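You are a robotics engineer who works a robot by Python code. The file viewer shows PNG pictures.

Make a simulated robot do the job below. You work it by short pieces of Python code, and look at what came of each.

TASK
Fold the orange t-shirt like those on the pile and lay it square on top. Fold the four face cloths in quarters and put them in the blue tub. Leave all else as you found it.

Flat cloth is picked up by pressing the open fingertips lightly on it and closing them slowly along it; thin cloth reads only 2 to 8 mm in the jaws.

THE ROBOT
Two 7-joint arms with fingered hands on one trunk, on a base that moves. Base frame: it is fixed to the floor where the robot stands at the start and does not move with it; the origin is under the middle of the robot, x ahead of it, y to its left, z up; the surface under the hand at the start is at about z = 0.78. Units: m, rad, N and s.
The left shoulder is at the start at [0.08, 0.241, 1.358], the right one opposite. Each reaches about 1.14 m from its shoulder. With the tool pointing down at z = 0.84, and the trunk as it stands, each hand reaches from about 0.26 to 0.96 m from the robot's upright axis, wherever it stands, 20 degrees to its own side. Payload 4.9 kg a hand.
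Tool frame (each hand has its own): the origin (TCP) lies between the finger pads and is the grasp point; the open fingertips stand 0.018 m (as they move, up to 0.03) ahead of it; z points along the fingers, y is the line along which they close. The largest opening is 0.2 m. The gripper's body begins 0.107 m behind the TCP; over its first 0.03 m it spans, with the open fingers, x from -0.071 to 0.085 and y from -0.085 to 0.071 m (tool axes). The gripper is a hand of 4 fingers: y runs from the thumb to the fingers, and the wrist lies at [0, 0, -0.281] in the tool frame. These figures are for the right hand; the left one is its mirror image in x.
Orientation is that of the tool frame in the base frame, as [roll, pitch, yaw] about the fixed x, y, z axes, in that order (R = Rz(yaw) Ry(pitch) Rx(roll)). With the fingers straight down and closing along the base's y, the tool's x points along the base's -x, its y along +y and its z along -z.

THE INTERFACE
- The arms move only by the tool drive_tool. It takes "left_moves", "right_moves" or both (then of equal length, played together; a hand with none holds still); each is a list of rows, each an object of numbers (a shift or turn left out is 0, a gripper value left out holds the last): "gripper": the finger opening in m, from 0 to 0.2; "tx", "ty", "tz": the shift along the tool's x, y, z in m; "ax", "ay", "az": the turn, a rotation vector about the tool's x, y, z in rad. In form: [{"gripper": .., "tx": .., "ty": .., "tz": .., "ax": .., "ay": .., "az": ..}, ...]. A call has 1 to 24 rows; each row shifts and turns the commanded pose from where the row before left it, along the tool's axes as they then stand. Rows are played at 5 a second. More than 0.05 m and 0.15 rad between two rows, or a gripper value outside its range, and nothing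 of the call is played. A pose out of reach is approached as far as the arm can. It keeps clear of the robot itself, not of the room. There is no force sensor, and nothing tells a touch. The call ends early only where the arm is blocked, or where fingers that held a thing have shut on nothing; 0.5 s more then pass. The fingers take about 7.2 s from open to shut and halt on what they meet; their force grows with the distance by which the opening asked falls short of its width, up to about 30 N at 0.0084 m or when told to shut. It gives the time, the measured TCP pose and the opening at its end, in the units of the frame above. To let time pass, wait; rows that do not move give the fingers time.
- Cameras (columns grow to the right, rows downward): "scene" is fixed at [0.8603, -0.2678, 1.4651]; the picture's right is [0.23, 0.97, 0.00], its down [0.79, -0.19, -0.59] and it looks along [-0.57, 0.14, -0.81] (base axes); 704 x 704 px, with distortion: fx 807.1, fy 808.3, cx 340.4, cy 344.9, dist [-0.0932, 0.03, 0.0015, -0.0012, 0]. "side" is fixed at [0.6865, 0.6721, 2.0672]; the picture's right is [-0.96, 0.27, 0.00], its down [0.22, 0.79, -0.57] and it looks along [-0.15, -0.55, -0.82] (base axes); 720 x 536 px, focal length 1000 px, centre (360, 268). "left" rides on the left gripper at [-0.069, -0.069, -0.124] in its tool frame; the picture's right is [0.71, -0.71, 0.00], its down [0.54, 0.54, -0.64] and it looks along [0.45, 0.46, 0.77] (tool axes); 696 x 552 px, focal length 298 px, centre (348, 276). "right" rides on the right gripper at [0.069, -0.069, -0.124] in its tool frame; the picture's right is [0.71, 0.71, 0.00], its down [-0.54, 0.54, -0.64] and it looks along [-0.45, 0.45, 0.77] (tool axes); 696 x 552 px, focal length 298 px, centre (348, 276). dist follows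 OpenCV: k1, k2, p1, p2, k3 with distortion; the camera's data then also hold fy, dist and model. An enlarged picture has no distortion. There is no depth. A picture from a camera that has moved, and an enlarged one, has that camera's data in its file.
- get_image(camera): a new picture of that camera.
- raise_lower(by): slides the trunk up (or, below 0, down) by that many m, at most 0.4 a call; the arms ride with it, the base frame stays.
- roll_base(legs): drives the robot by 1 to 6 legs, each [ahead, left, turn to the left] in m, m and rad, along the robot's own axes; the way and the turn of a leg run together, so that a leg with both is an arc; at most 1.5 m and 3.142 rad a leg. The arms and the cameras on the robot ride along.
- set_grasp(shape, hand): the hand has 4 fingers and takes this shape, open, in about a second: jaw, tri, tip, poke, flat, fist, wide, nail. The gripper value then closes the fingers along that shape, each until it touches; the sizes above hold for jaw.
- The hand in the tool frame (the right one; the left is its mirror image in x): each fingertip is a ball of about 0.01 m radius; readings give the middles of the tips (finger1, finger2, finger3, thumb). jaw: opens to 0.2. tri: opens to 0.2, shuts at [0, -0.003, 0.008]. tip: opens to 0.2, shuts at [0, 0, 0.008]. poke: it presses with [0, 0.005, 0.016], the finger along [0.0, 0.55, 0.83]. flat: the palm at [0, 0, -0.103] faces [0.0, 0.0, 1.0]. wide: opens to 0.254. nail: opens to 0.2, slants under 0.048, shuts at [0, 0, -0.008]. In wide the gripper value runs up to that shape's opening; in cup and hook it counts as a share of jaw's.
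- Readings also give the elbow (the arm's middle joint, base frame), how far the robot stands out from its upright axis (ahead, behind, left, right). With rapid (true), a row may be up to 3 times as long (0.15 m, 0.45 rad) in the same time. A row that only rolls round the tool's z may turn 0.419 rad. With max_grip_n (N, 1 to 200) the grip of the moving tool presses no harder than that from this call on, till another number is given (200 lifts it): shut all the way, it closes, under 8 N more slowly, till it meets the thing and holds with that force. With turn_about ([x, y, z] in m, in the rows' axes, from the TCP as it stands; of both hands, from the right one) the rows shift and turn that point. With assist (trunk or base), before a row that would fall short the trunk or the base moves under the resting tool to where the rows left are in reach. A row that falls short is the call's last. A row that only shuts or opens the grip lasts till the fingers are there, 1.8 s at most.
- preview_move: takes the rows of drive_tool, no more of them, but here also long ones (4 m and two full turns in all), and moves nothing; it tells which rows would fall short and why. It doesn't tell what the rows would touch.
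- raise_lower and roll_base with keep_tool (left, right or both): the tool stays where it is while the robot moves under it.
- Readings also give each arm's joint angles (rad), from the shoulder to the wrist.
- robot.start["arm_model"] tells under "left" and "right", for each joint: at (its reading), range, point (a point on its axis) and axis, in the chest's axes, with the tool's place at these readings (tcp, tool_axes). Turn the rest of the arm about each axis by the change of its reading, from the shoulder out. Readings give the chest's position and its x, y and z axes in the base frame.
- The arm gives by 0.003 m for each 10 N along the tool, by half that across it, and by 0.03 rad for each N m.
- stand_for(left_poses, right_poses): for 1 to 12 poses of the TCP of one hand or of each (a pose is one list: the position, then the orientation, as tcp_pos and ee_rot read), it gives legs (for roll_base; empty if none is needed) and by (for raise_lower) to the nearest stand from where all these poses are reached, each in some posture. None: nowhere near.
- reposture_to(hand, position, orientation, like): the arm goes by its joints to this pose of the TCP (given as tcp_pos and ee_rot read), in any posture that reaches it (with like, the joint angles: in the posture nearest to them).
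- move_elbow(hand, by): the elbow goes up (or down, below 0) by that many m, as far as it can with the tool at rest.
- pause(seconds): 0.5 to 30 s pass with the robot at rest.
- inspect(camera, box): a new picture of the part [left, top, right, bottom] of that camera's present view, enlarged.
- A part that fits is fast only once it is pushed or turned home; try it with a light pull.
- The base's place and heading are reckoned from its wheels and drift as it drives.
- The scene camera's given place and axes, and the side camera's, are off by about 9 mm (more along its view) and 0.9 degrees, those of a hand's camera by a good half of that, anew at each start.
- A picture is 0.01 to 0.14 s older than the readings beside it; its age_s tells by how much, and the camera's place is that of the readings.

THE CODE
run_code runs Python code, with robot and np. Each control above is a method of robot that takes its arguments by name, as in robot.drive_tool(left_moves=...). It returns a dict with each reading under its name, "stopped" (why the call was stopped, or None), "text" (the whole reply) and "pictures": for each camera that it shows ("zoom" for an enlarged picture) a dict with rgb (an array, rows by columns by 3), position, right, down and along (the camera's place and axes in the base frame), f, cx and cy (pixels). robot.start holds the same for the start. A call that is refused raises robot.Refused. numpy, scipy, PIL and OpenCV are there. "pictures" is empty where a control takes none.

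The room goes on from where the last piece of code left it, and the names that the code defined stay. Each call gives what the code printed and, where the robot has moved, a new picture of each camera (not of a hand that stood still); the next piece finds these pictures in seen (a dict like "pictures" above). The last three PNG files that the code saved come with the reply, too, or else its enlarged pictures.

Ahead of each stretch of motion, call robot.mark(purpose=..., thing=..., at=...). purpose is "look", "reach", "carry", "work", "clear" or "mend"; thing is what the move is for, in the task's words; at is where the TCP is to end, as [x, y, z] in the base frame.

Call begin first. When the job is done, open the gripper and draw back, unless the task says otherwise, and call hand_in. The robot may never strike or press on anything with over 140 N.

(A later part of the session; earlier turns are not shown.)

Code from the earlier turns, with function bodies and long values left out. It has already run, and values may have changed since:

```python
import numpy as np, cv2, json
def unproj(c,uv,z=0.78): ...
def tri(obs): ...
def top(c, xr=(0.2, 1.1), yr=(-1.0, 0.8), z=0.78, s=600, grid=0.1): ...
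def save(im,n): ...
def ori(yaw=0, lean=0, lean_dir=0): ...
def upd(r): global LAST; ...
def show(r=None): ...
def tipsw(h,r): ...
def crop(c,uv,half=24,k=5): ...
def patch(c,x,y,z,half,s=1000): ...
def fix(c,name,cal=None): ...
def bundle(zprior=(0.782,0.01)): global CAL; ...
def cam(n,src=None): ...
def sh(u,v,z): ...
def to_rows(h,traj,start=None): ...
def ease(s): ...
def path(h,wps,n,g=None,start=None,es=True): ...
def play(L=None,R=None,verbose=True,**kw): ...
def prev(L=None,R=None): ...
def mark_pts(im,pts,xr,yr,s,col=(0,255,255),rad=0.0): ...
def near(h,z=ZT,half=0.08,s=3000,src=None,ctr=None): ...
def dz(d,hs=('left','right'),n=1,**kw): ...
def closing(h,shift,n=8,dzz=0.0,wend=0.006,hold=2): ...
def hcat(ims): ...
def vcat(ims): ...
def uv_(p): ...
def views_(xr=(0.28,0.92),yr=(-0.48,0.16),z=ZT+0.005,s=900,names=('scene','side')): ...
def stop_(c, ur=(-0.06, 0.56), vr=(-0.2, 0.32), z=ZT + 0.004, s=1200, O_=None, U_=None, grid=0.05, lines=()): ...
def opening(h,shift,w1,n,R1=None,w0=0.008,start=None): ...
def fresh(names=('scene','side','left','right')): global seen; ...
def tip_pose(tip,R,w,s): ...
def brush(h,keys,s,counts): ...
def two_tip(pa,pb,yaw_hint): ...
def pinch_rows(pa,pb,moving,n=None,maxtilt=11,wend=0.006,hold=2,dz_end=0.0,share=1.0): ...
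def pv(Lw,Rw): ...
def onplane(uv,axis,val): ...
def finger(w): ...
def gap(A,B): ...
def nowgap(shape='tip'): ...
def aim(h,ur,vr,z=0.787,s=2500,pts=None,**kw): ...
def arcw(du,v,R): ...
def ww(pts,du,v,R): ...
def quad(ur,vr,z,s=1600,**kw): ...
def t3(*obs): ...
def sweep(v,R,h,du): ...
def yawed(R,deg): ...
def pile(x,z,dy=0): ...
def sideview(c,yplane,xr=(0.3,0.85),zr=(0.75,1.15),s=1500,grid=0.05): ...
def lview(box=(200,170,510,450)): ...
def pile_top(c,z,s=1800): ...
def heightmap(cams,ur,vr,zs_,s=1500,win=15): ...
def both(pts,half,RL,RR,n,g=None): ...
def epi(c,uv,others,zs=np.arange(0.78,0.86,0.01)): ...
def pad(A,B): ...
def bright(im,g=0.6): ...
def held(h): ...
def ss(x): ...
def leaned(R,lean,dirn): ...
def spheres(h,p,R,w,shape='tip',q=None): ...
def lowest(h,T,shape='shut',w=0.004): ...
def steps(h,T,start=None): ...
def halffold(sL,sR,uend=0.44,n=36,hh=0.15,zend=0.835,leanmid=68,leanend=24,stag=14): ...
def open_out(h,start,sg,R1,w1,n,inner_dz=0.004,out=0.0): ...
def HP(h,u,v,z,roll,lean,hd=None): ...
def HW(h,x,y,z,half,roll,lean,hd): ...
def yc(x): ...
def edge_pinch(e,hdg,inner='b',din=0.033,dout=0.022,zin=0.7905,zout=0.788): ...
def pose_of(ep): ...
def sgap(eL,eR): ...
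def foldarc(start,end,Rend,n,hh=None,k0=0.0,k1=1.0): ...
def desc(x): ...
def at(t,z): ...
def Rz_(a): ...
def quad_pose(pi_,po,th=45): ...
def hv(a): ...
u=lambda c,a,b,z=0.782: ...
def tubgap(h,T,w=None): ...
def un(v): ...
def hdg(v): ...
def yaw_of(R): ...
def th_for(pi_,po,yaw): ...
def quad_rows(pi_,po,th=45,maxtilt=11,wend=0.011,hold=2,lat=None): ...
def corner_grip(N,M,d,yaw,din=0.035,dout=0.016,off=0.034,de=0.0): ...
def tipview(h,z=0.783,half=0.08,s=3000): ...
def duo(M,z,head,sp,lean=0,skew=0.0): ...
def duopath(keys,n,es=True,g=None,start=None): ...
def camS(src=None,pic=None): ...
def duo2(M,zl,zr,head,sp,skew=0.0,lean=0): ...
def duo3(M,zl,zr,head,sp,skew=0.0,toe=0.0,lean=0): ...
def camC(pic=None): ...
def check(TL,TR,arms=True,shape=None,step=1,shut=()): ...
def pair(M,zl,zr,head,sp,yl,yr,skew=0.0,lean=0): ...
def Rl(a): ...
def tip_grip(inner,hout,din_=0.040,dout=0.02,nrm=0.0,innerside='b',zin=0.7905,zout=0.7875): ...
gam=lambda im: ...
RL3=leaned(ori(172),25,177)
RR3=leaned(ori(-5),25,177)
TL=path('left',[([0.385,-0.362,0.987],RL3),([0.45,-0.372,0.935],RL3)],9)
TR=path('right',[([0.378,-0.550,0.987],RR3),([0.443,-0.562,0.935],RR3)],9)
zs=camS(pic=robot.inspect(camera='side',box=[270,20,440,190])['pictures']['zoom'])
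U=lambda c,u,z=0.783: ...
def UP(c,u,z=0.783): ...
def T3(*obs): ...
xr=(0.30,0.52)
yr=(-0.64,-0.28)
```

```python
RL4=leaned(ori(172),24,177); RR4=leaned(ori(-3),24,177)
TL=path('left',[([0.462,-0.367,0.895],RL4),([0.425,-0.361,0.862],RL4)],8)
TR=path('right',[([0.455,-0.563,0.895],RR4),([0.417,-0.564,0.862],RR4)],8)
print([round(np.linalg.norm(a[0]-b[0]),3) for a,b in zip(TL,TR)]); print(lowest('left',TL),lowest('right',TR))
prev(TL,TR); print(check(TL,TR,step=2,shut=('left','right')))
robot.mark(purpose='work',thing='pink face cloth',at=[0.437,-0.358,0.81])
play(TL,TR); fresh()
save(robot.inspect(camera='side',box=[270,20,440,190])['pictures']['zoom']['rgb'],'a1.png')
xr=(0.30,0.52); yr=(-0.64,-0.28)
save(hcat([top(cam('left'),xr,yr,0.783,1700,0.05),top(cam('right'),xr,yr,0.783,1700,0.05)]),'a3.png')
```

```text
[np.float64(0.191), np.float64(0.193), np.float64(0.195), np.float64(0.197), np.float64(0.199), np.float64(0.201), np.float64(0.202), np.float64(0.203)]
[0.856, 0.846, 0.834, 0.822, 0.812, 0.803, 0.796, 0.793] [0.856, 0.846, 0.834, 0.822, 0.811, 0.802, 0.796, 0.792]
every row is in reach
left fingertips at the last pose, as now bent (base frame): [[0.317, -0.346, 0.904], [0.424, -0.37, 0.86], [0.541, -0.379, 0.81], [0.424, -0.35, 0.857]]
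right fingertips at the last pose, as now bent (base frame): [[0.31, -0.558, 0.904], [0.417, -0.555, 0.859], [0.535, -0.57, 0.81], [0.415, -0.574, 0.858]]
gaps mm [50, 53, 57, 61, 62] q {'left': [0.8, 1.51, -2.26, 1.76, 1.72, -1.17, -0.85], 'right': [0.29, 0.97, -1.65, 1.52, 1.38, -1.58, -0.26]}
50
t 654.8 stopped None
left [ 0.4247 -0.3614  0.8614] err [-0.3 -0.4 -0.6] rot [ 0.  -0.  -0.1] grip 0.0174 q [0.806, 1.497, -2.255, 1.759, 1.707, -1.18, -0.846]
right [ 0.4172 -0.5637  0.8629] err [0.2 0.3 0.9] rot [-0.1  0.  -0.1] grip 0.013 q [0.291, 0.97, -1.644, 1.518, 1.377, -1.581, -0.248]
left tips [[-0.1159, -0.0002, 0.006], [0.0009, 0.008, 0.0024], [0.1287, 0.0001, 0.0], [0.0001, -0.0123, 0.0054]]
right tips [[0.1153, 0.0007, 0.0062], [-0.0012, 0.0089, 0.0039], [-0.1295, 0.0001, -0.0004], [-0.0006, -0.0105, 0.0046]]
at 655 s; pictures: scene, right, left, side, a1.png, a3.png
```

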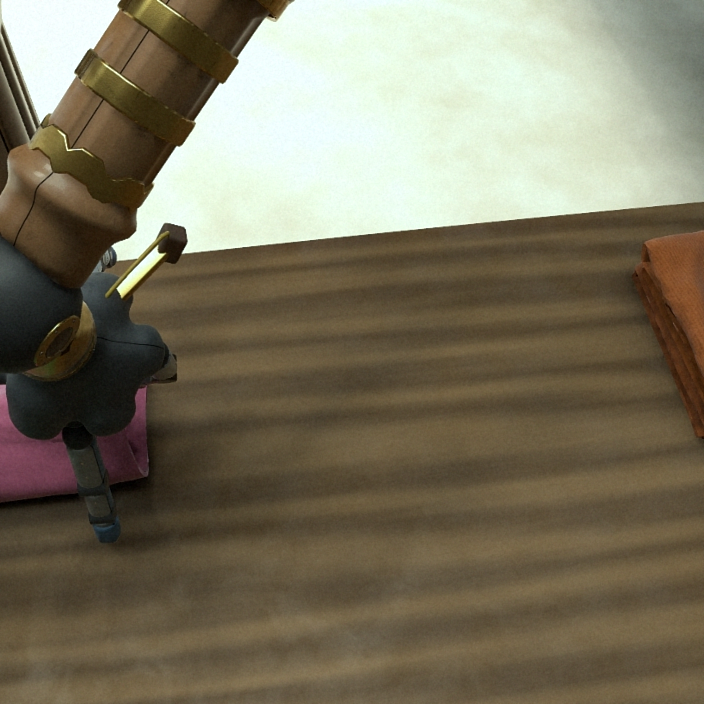

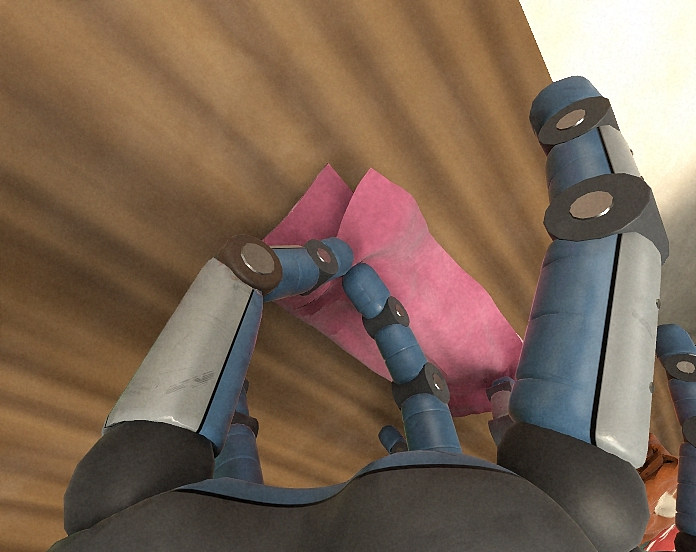

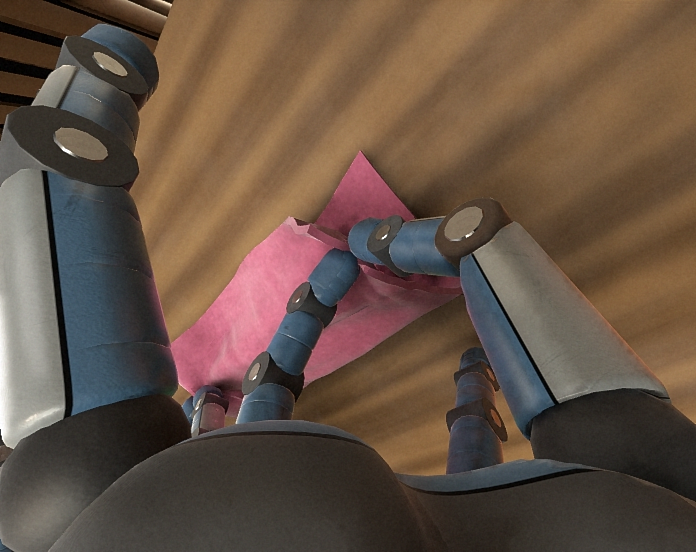

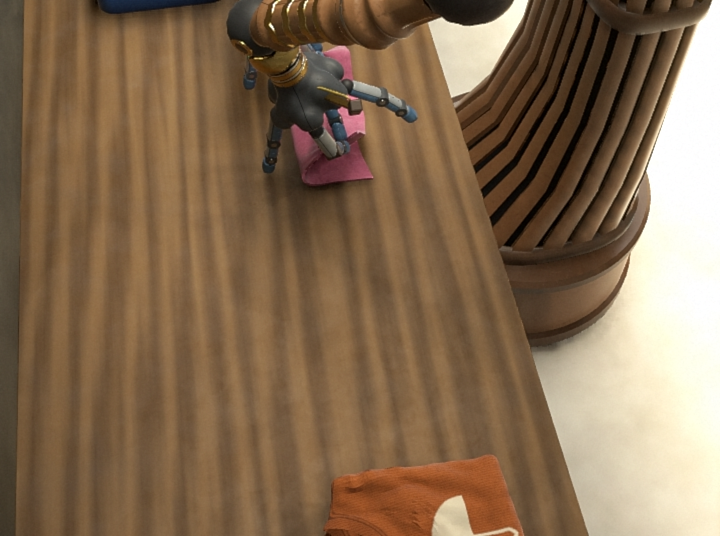

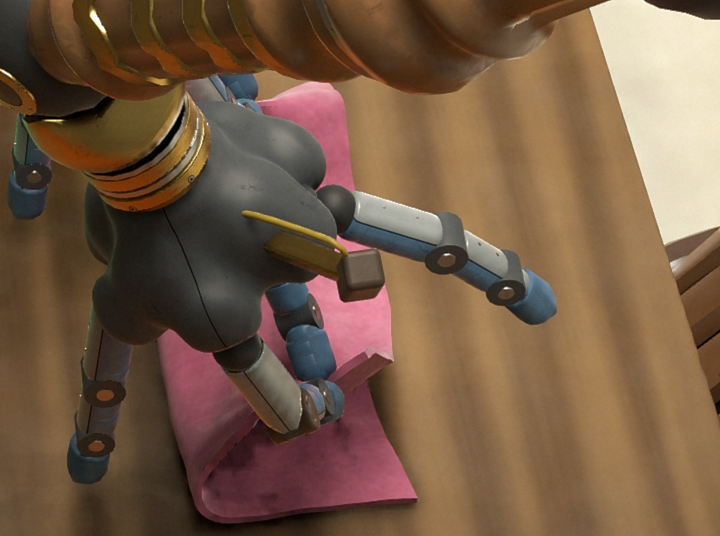

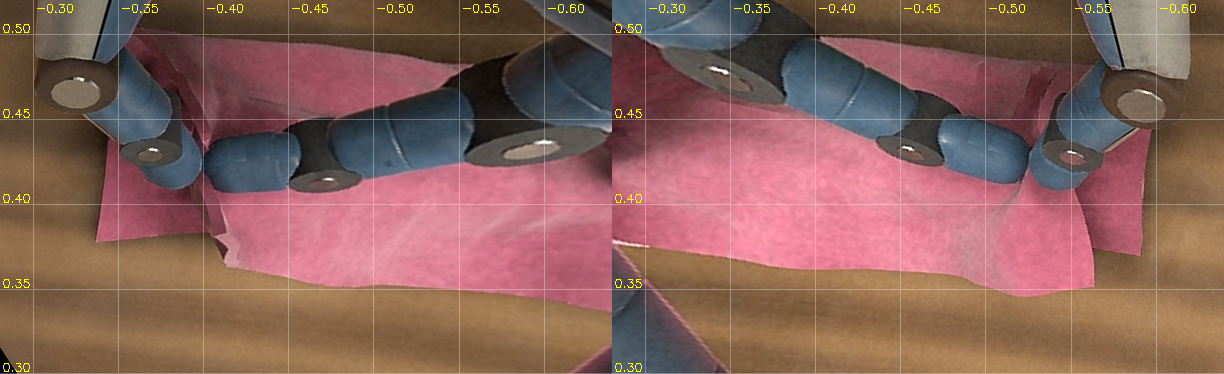

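```python
RL5=leaned(ori(172),8,177); RR5=leaned(ori(-3),8,177)
TL=path('left',[([0.434,-0.356,0.816],RL5)],7)
TR=path('right',[([0.428,-0.566,0.816],RR5)],7)
print([round(np.linalg.norm(a[0]-b[0]),3) for a,b in zip(TL,TR)]); print(lowest('left',TL),lowest('right',TR))
prev(TL,TR); print(check(TL,TR,step=2,shut=('left','right')))
play(TL,TR); fresh()
save(robot.inspect(camera='side',box=[270,40,420,200])['pictures']['zoom']['rgb'],'a1.png')
xr=(0.32,0.54); yr=(-0.64,-0.28)
save(vcat([hcat([top(cam('left'),xr,yr,0.786,1700,0.05),top(cam('right'),xr,yr,0.786,1700,0.05)]),hcat([top(camS(),xr,yr,0.786,1700,0.05),top(camC(seen['scene']),xr,yr,0.786,1700,0.05)])]),'a3.png')
```

```text
[np.float64(0.204), np.float64(0.205), np.float64(0.206), np.float64(0.207), np.float64(0.208), np.float64(0.209), np.float64(0.21)]
[0.791, 0.789, 0.787, 0.785, 0.783, 0.781, 0.78] [0.791, 0.789, 0.787, 0.785, 0.782, 0.781, 0.78]
every row is in reach
left fingertips at the last pose, as now bent (base frame): [[0.319, -0.341, 0.826], [0.433, -0.365, 0.814], [0.56, -0.374, 0.798], [0.435, -0.345, 0.811]]
right fingertips at the last pose, as now bent (base frame): [[0.314, -0.559, 0.827], [0.429, -0.557, 0.813], [0.556, -0.572, 0.799], [0.427, -0.576, 0.812]]
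gaps mm [62, 64, 67, 69] q {'left': [0.88, 1.47, -2.33, 1.89, 1.32, -0.97, -0.62], 'right': [0.33, 0.96, -1.77, 1.64, 1.08, -1.46, -0.12]}
62
t 656.8 stopped None
left [ 0.4335 -0.3565  0.8156] err [-0.5 -0.5 -0.4] rot [-0.1  0.1 -0.1] grip 0.0174 q [0.906, 1.449, -2.306, 1.888, 1.304, -1.0, -0.634]
right [ 0.4281 -0.5653  0.8167] err [0.1 0.7 0.7] rot [ 0.2  0.  -0.2] grip 0.013 q [0.33, 0.956, -1.772, 1.639, 1.077, -1.457, -0.112]
left tips [[-0.1159, -0.0002, 0.006], [0.0009, 0.008, 0.0024], [0.1287, 0.0001, 0.0], [0.0001, -0.0123, 0.0054]]
right tips [[0.1153, 0.0007, 0.0062], [-0.0012, 0.0089, 0.0039], [-0.1295, 0.0001, -0.0004], [-0.0006, -0.0105, 0.0046]]
at 657 s; pictures: scene, right, left, side, a1.png, a3.png
```

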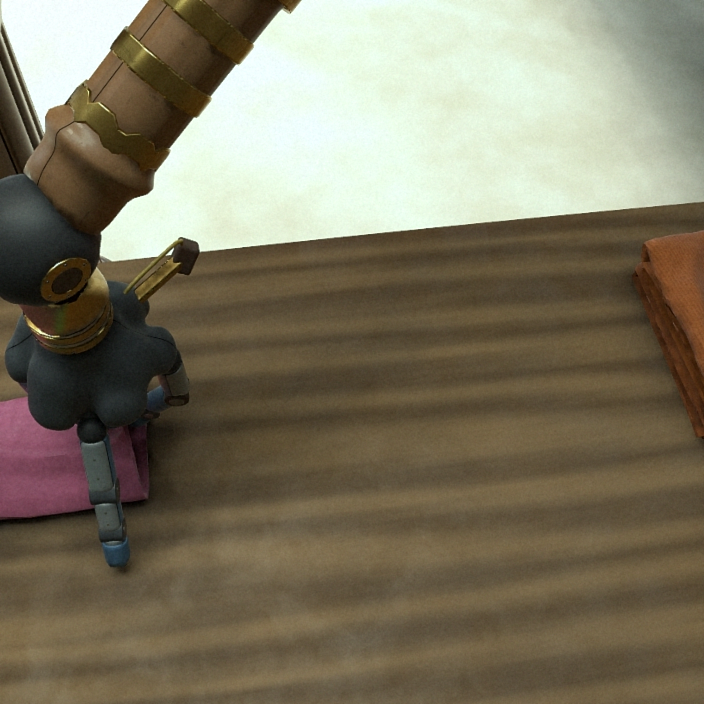

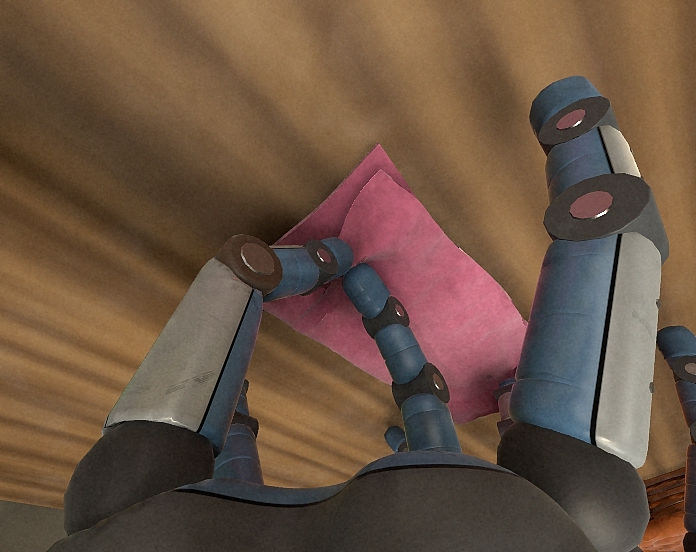

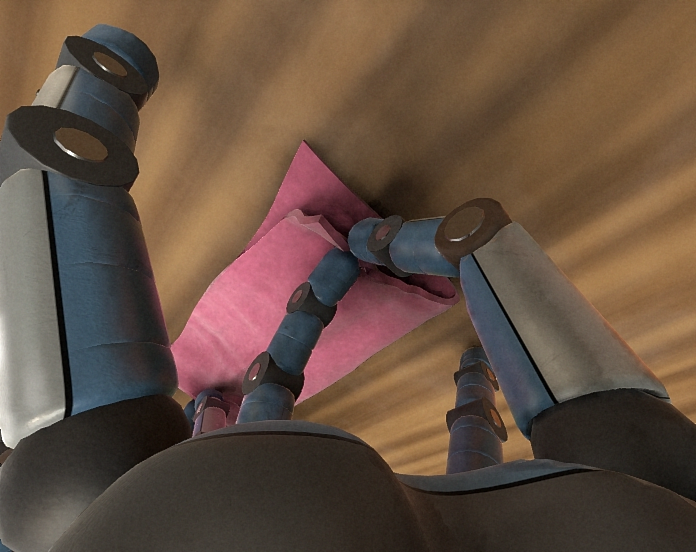

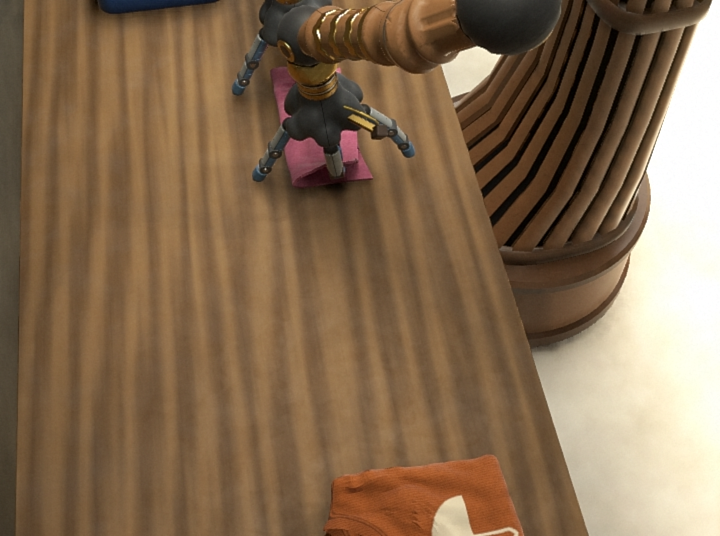

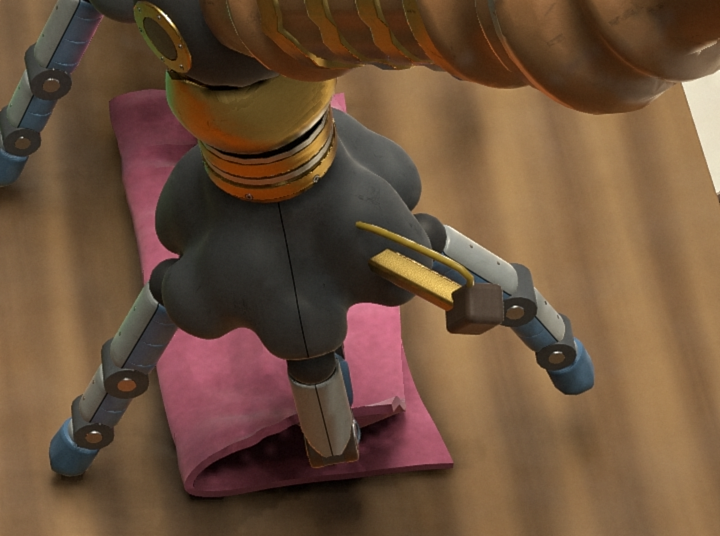

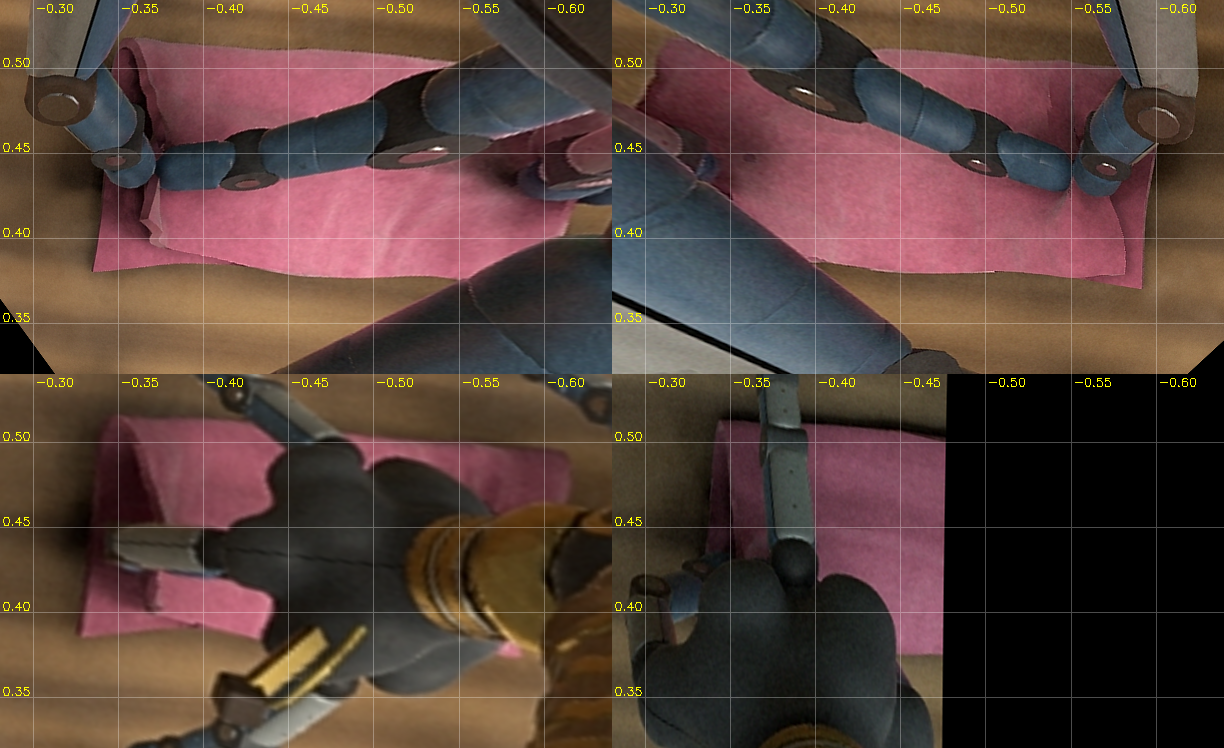

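```python
RL6=leaned(ori(170),5,177); RR6=leaned(ori(-3),5,177)
TL=path('left',[([0.427,-0.348,0.812],RL6)],3); TR=path('right',[([0.424,-0.567,0.812],RR6)],3)
OL=opening('left',[-0.002,0.022,0.002],0.044,6,w0=0.011,start=(TL[-1][0],RL6))
OR=opening('right',[-0.001,-0.02,0.002],0.044,6,w0=0.011,start=(TR[-1][0],RR6))
UL=path('left',[(OL[-1][0]+[0,0.012,0.035],RL6)],3,start=(OL[-1][0],RL6)); UR=path('right',[(OR[-1][0]+[0,0.004,0.035],RR6)],3,start=(OR[-1][0],RR6))
UL=[(p_,R_,None) for p_,R_,_ in UL]; UR=[(p_,R_,0.044+0.004*(i+1)) for i,(p_,R_,_) in enumerate(UR)]
prev(TL+OL+UL,TR+OR+UR)
robot.mark(purpose='clear',thing='pink face cloth',at=UL[-1][0].round(3).tolist())
play(TL+OL+UL,TR+OR+UR); fresh()
save(robot.inspect(camera='side',box=[270,40,420,200])['pictures']['zoom']['rgb'],'a1.png')
save(vcat([hcat([top(cam('left'),xr,yr,0.786,1700,0.05),top(cam('right'),xr,yr,0.786,1700,0.05)]),hcat([top(camS(),xr,yr,0.786,1700,0.05),top(camC(seen['scene']),xr,yr,0.786,1700,0.05)])]),'a3.png')
```

```text
every row is in reach
left fingertips at the last pose, as now bent (base frame): [[0.31, -0.295, 0.853], [0.424, -0.323, 0.847], [0.551, -0.337, 0.838], [0.426, -0.303, 0.844]]
right fingertips at the last pose, as now bent (base frame): [[0.308, -0.576, 0.853], [0.425, -0.573, 0.845], [0.552, -0.589, 0.838], [0.422, -0.593, 0.844]]
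t 659.6 stopped None
left [ 0.4241 -0.3146  0.8485] err [-0.9 -0.6 -0.5] rot [0.1 0.1 0.1] grip 0.0443 q [1.049, 1.485, -2.274, 1.988, 1.237, -1.031, -0.696]
right [ 0.4232 -0.5825  0.8491] err [0.2 0.5 0.1] rot [-0.1 -0.  -0.2] grip 0.0561 q [0.387, 0.99, -1.794, 1.768, 1.044, -1.501, -0.045]
left tips [[-0.1456, 0.0008, -0.0128], [0.0001, 0.0315, 0.008], [0.1446, 0.0001, -0.011], [-0.0002, -0.0322, 0.0073]]
right tips [[0.1458, -0.0002, -0.0129], [0.0002, 0.0382, 0.0083], [-0.146, -0.0001, -0.0133], [0.0004, -0.0377, 0.0077]]
at 660 s; pictures: scene, right, left, side, a1.png, a3.png
```

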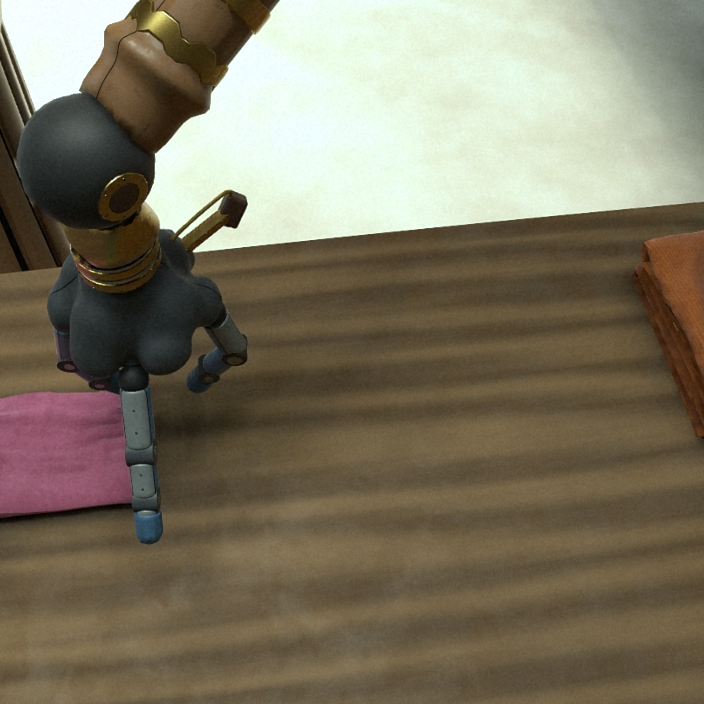

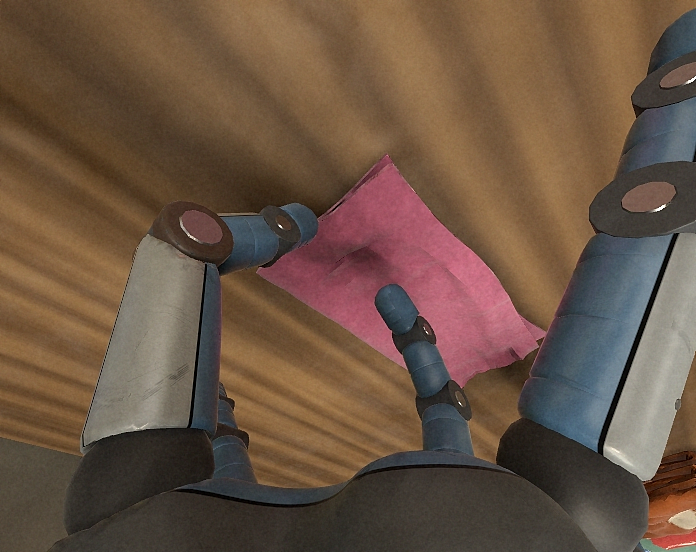

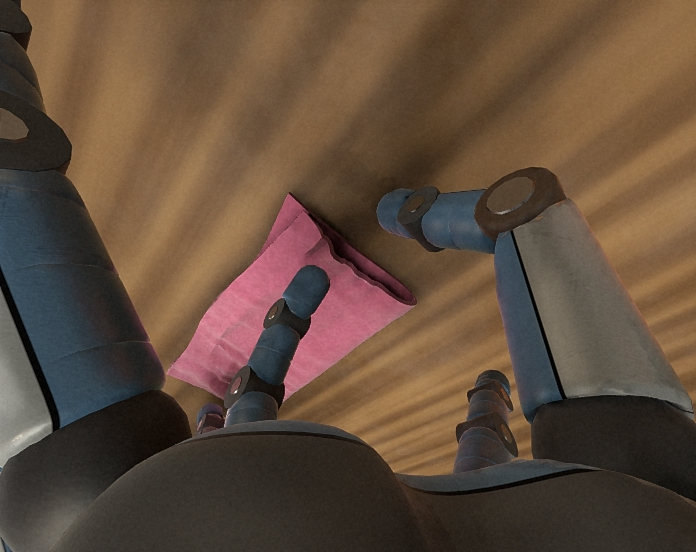

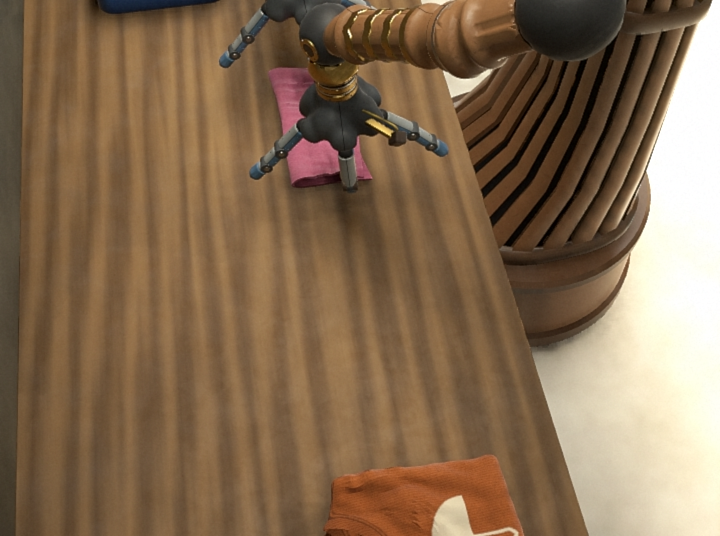

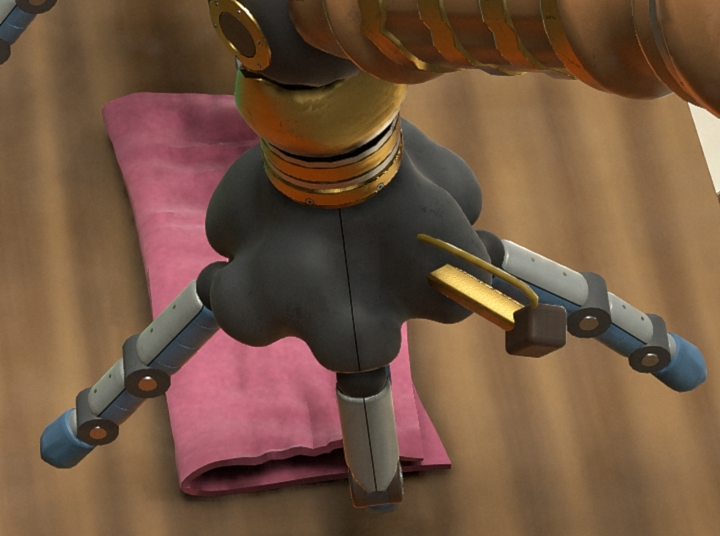

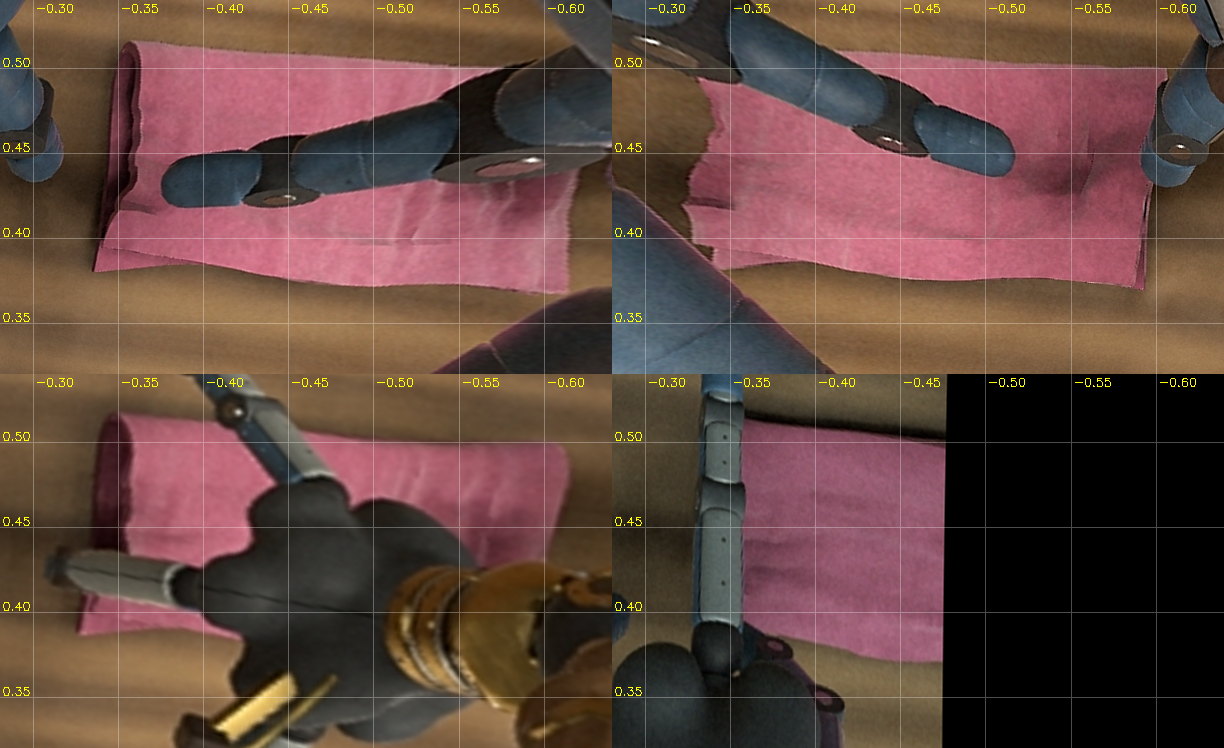

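```python
e=np.array([0.432,-0.5975])
ep=edge_pinch(e,86,'b',din=0.058,dout=0.018,zin=0.792,zout=0.7865)
p,R,w=pose_of(ep); print(p,yaw_of(R),w)
T1=path('right',[(p+[0,0,0.018],R),(p,R)],6,g=w); T2=pinch_rows(*ep,maxtilt=15,dz_end=-0.002)
pe,Re,_=T2[-1]; print(pe,len(T2))
endL=np.array([0.447,-0.3415]); end=np.r_[endL-0.062*hv(86),0.82]; Rend=leaned(ori(-4),10,-94)
ARC=foldarc((pe,Re),end,Rend,15,hh=0.075)
for t in ARC[::2]: print(t[0].round(3))
TR=T1+T2+ARC[:5]
TL=path('left',[([0.405,-0.17,0.905],ori(172))],9); TL+= [TL[-1]]*(len(TR)-len(TL))
prev(TL,TR); print(check(TL+[TL[-1]]*10,TR+ARC[5:],step=4))
robot.mark(purpose='work',thing='pink face cloth',at=end.round(3).tolist())
play(TL,TR); fresh()
save(robot.inspect(camera='right',box=[230,120,470,360])['pictures']['zoom']['rgb'],'a2.png')
save(robot.inspect(camera='side',box=[250,30,400,200])['pictures']['zoom']['rgb'],'a1.png')
```

```text
[ 0.4334 -0.5781  0.7972] -4.000000000000014 0.056198753270640764
[ 0.435  -0.554   0.7951] 14
[ 0.435 -0.554  0.804]
[ 0.435 -0.547  0.831]
[ 0.437 -0.525  0.861]
[ 0.438 -0.489  0.881]
[ 0.44  -0.449  0.88 ]
[ 0.442 -0.419  0.861]
[ 0.443 -0.406  0.837]
[ 0.443 -0.403  0.82 ]
every row is in reach
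left fingertips at the last pose, as now bent (base frame): [[0.26, -0.151, 0.918], [0.4, -0.203, 0.897], [0.547, -0.191, 0.916], [0.409, -0.139, 0.897]]
right fingertips at the last pose, as now bent (base frame): [[0.291, -0.515, 0.874], [0.44, -0.485, 0.859], [0.582, -0.536, 0.875], [0.434, -0.56, 0.849]]
gaps mm [117, 202, 266, 261, 264, 263, 222, 133, 71, 67] q {'left': [1.33, 1.66, -2.28, 2.05, 1.29, -0.91, -0.94], 'right': [-0.25, 1.05, -1.62, 1.17, 1.1, -1.51, -0.0]}
67
t 665.8 stopped None
left [ 0.4044 -0.1709  0.9048] err [-0.6 -0.9 -0.2] rot [0.  0.3 0.2] grip 0.0443 q [1.326, 1.667, -2.285, 2.044, 1.299, -0.901, -0.935]
right [ 0.4366 -0.5239  0.862 ] err [0.1 1.2 0.6] rot [-0.1 -0.2 -0.2] grip 0.0146 q [0.34, 0.969, -1.754, 1.782, 0.937, -1.41, 0.016]
left tips [[-0.1456, 0.0008, -0.0128], [0.0001, 0.0315, 0.008], [0.1446, 0.0001, -0.011], [-0.0002, -0.0322, 0.0073]]
right tips [[0.1231, -0.0001, 0.0037], [-0.0001, 0.0109, 0.0055], [-0.1158, 0.0001, 0.0053], [-0.0004, -0.0107, 0.0041]]
at 666 s; pictures: scene, right, left, side, a2.png, a1.png
```

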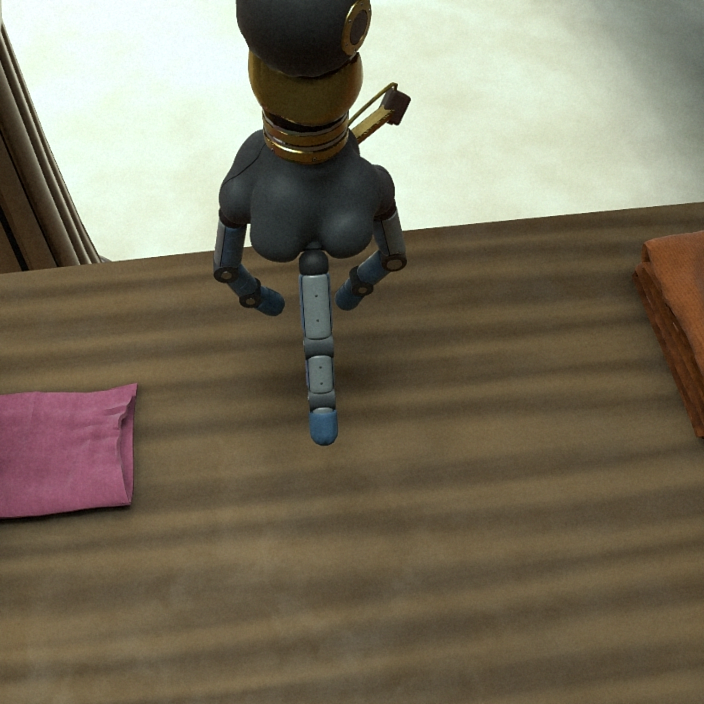

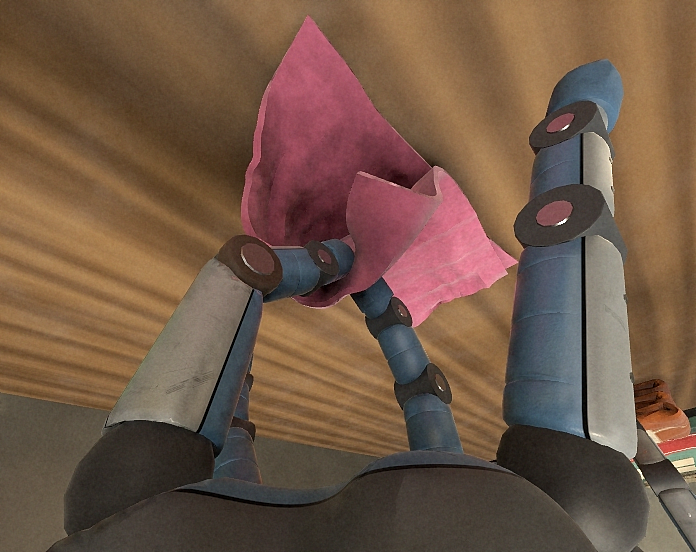

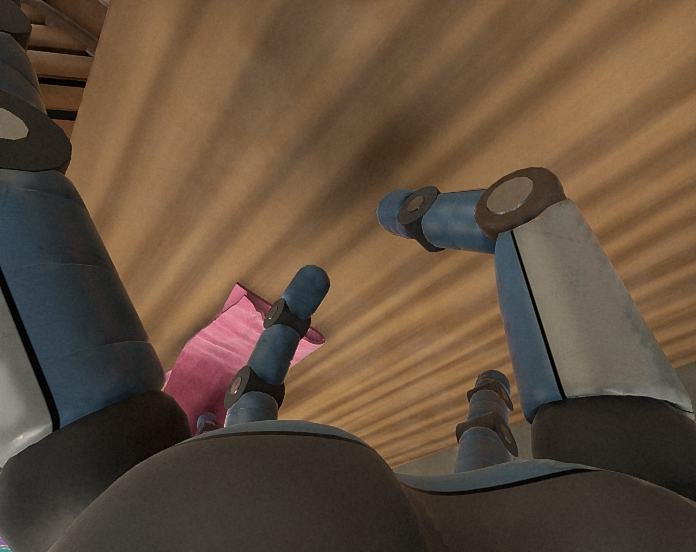

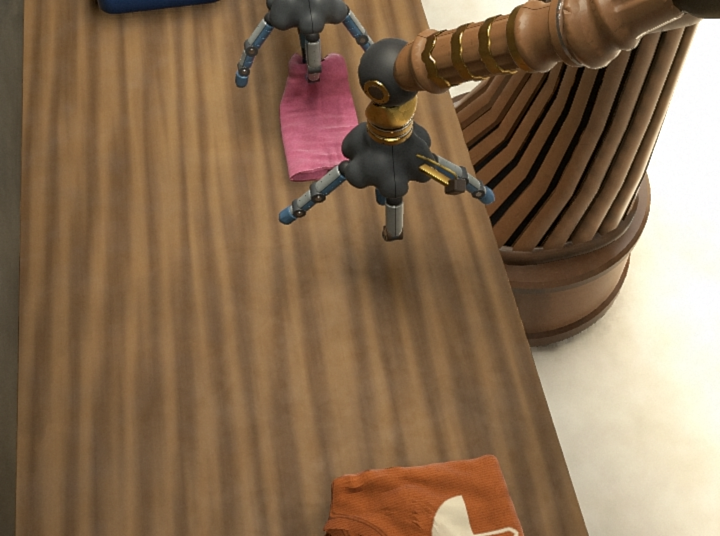

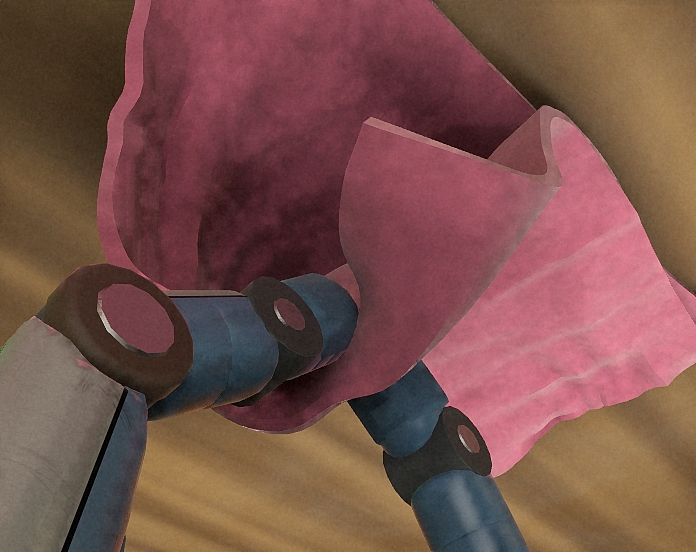

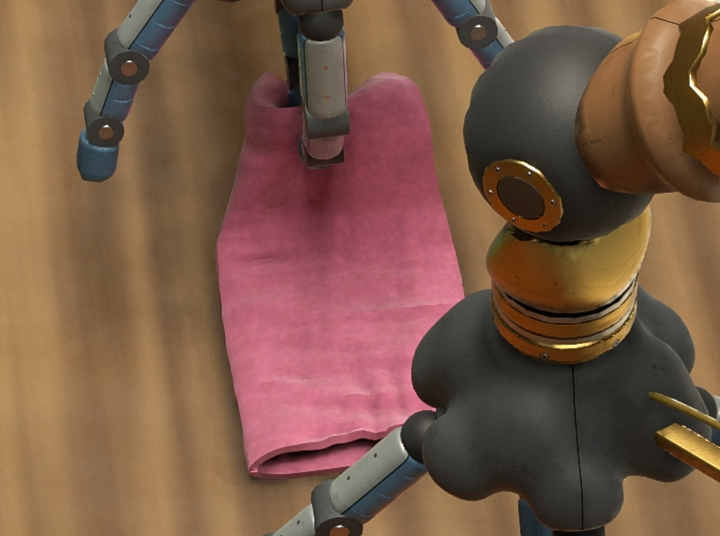

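```python
xr=(0.32,0.54); yr=(-0.66,-0.30)
save(vcat([hcat([top(cam('left'),xr,yr,0.783,1700,0.05),top(cam('right'),xr,yr,0.783,1700,0.05)]),hcat([top(camS(),xr,yr,0.783,1700,0.05),top(camC(seen['scene']),xr,yr,0.783,1700,0.05)])]),'a3.png')
print([UP(cam('right'),u).tolist() for u in ((307,17),(270,85),(253,150),(243,210),(430,165))])
```

```text
[[0.3699, -0.5994, 0.783], [0.406, -0.598, 0.783], [0.4435, -0.5876, 0.783], [0.4871, -0.5717, 0.783], [0.3774, -0.4902, 0.783]]
at 666 s; pictures: a3.png
```

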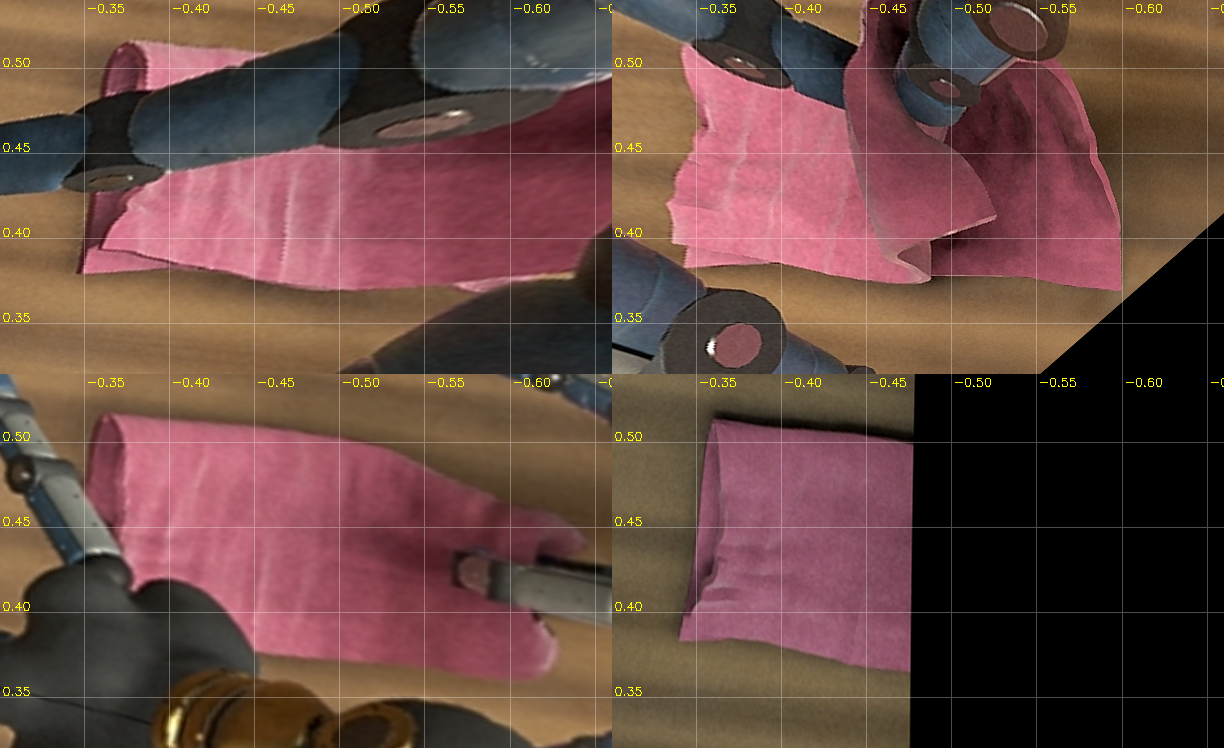

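```python
Rb=ori(-4)
T1=path('right',[([0.4355,-0.553,0.832],Rb),([0.435,-0.562,0.806],Rb)],5)
O1=opening('right',[-0.004,-0.026,0.004],0.058,9,w0=0.012,start=(T1[-1][0],Rb))
U1=path('right',[(O1[-1][0]+[-0.011,0.004,0.014],Rb)],3,start=(O1[-1][0],Rb))
prev(None,T1+O1+U1)
robot.mark(purpose='mend',thing='pink face cloth',at=[0.42,-0.584,0.80])
play(None,T1+O1+U1); fresh()
save(robot.inspect(camera='right',box=[210,100,470,360])['pictures']['zoom']['rgb'],'a2.png')
save(vcat([hcat([top(cam('left'),xr,yr,0.785,1700,0.05),top(cam('right'),xr,yr,0.785,1700,0.05)]),hcat([top(camS(),xr,yr,0.785,1700,0.05),top(camC(seen['scene']),xr,yr,0.785,1700,0.05)])]),'a3.png')
```

```text
every row is in reach
right fingertips at the last pose, as now bent (base frame): [[0.298, -0.574, 0.82], [0.421, -0.572, 0.819], [0.536, -0.591, 0.818], [0.42, -0.593, 0.82]]
t 669.6 stopped None
left [ 0.4043 -0.1705  0.9046] err [-0.7 -0.5 -0.4] rot [0.  0.3 0.2] grip 0.0443 q [1.326, 1.667, -2.285, 2.044, 1.299, -0.901, -0.935]
right [ 0.4204 -0.5825  0.8238] err [ 0.4  1.5 -0.2] rot [ 0.2 -0.  -0.2] grip 0.058 q [0.398, 0.963, -1.854, 1.787, 0.913, -1.466, 0.023]
right tips [[0.1415, 0.0001, -0.0098], [0.0, 0.0393, 0.0077], [-0.1456, 0.0002, -0.0125], [-0.0002, -0.0397, 0.0077]]
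at 670 s; pictures: scene, right, side, a2.png, a3.png
```

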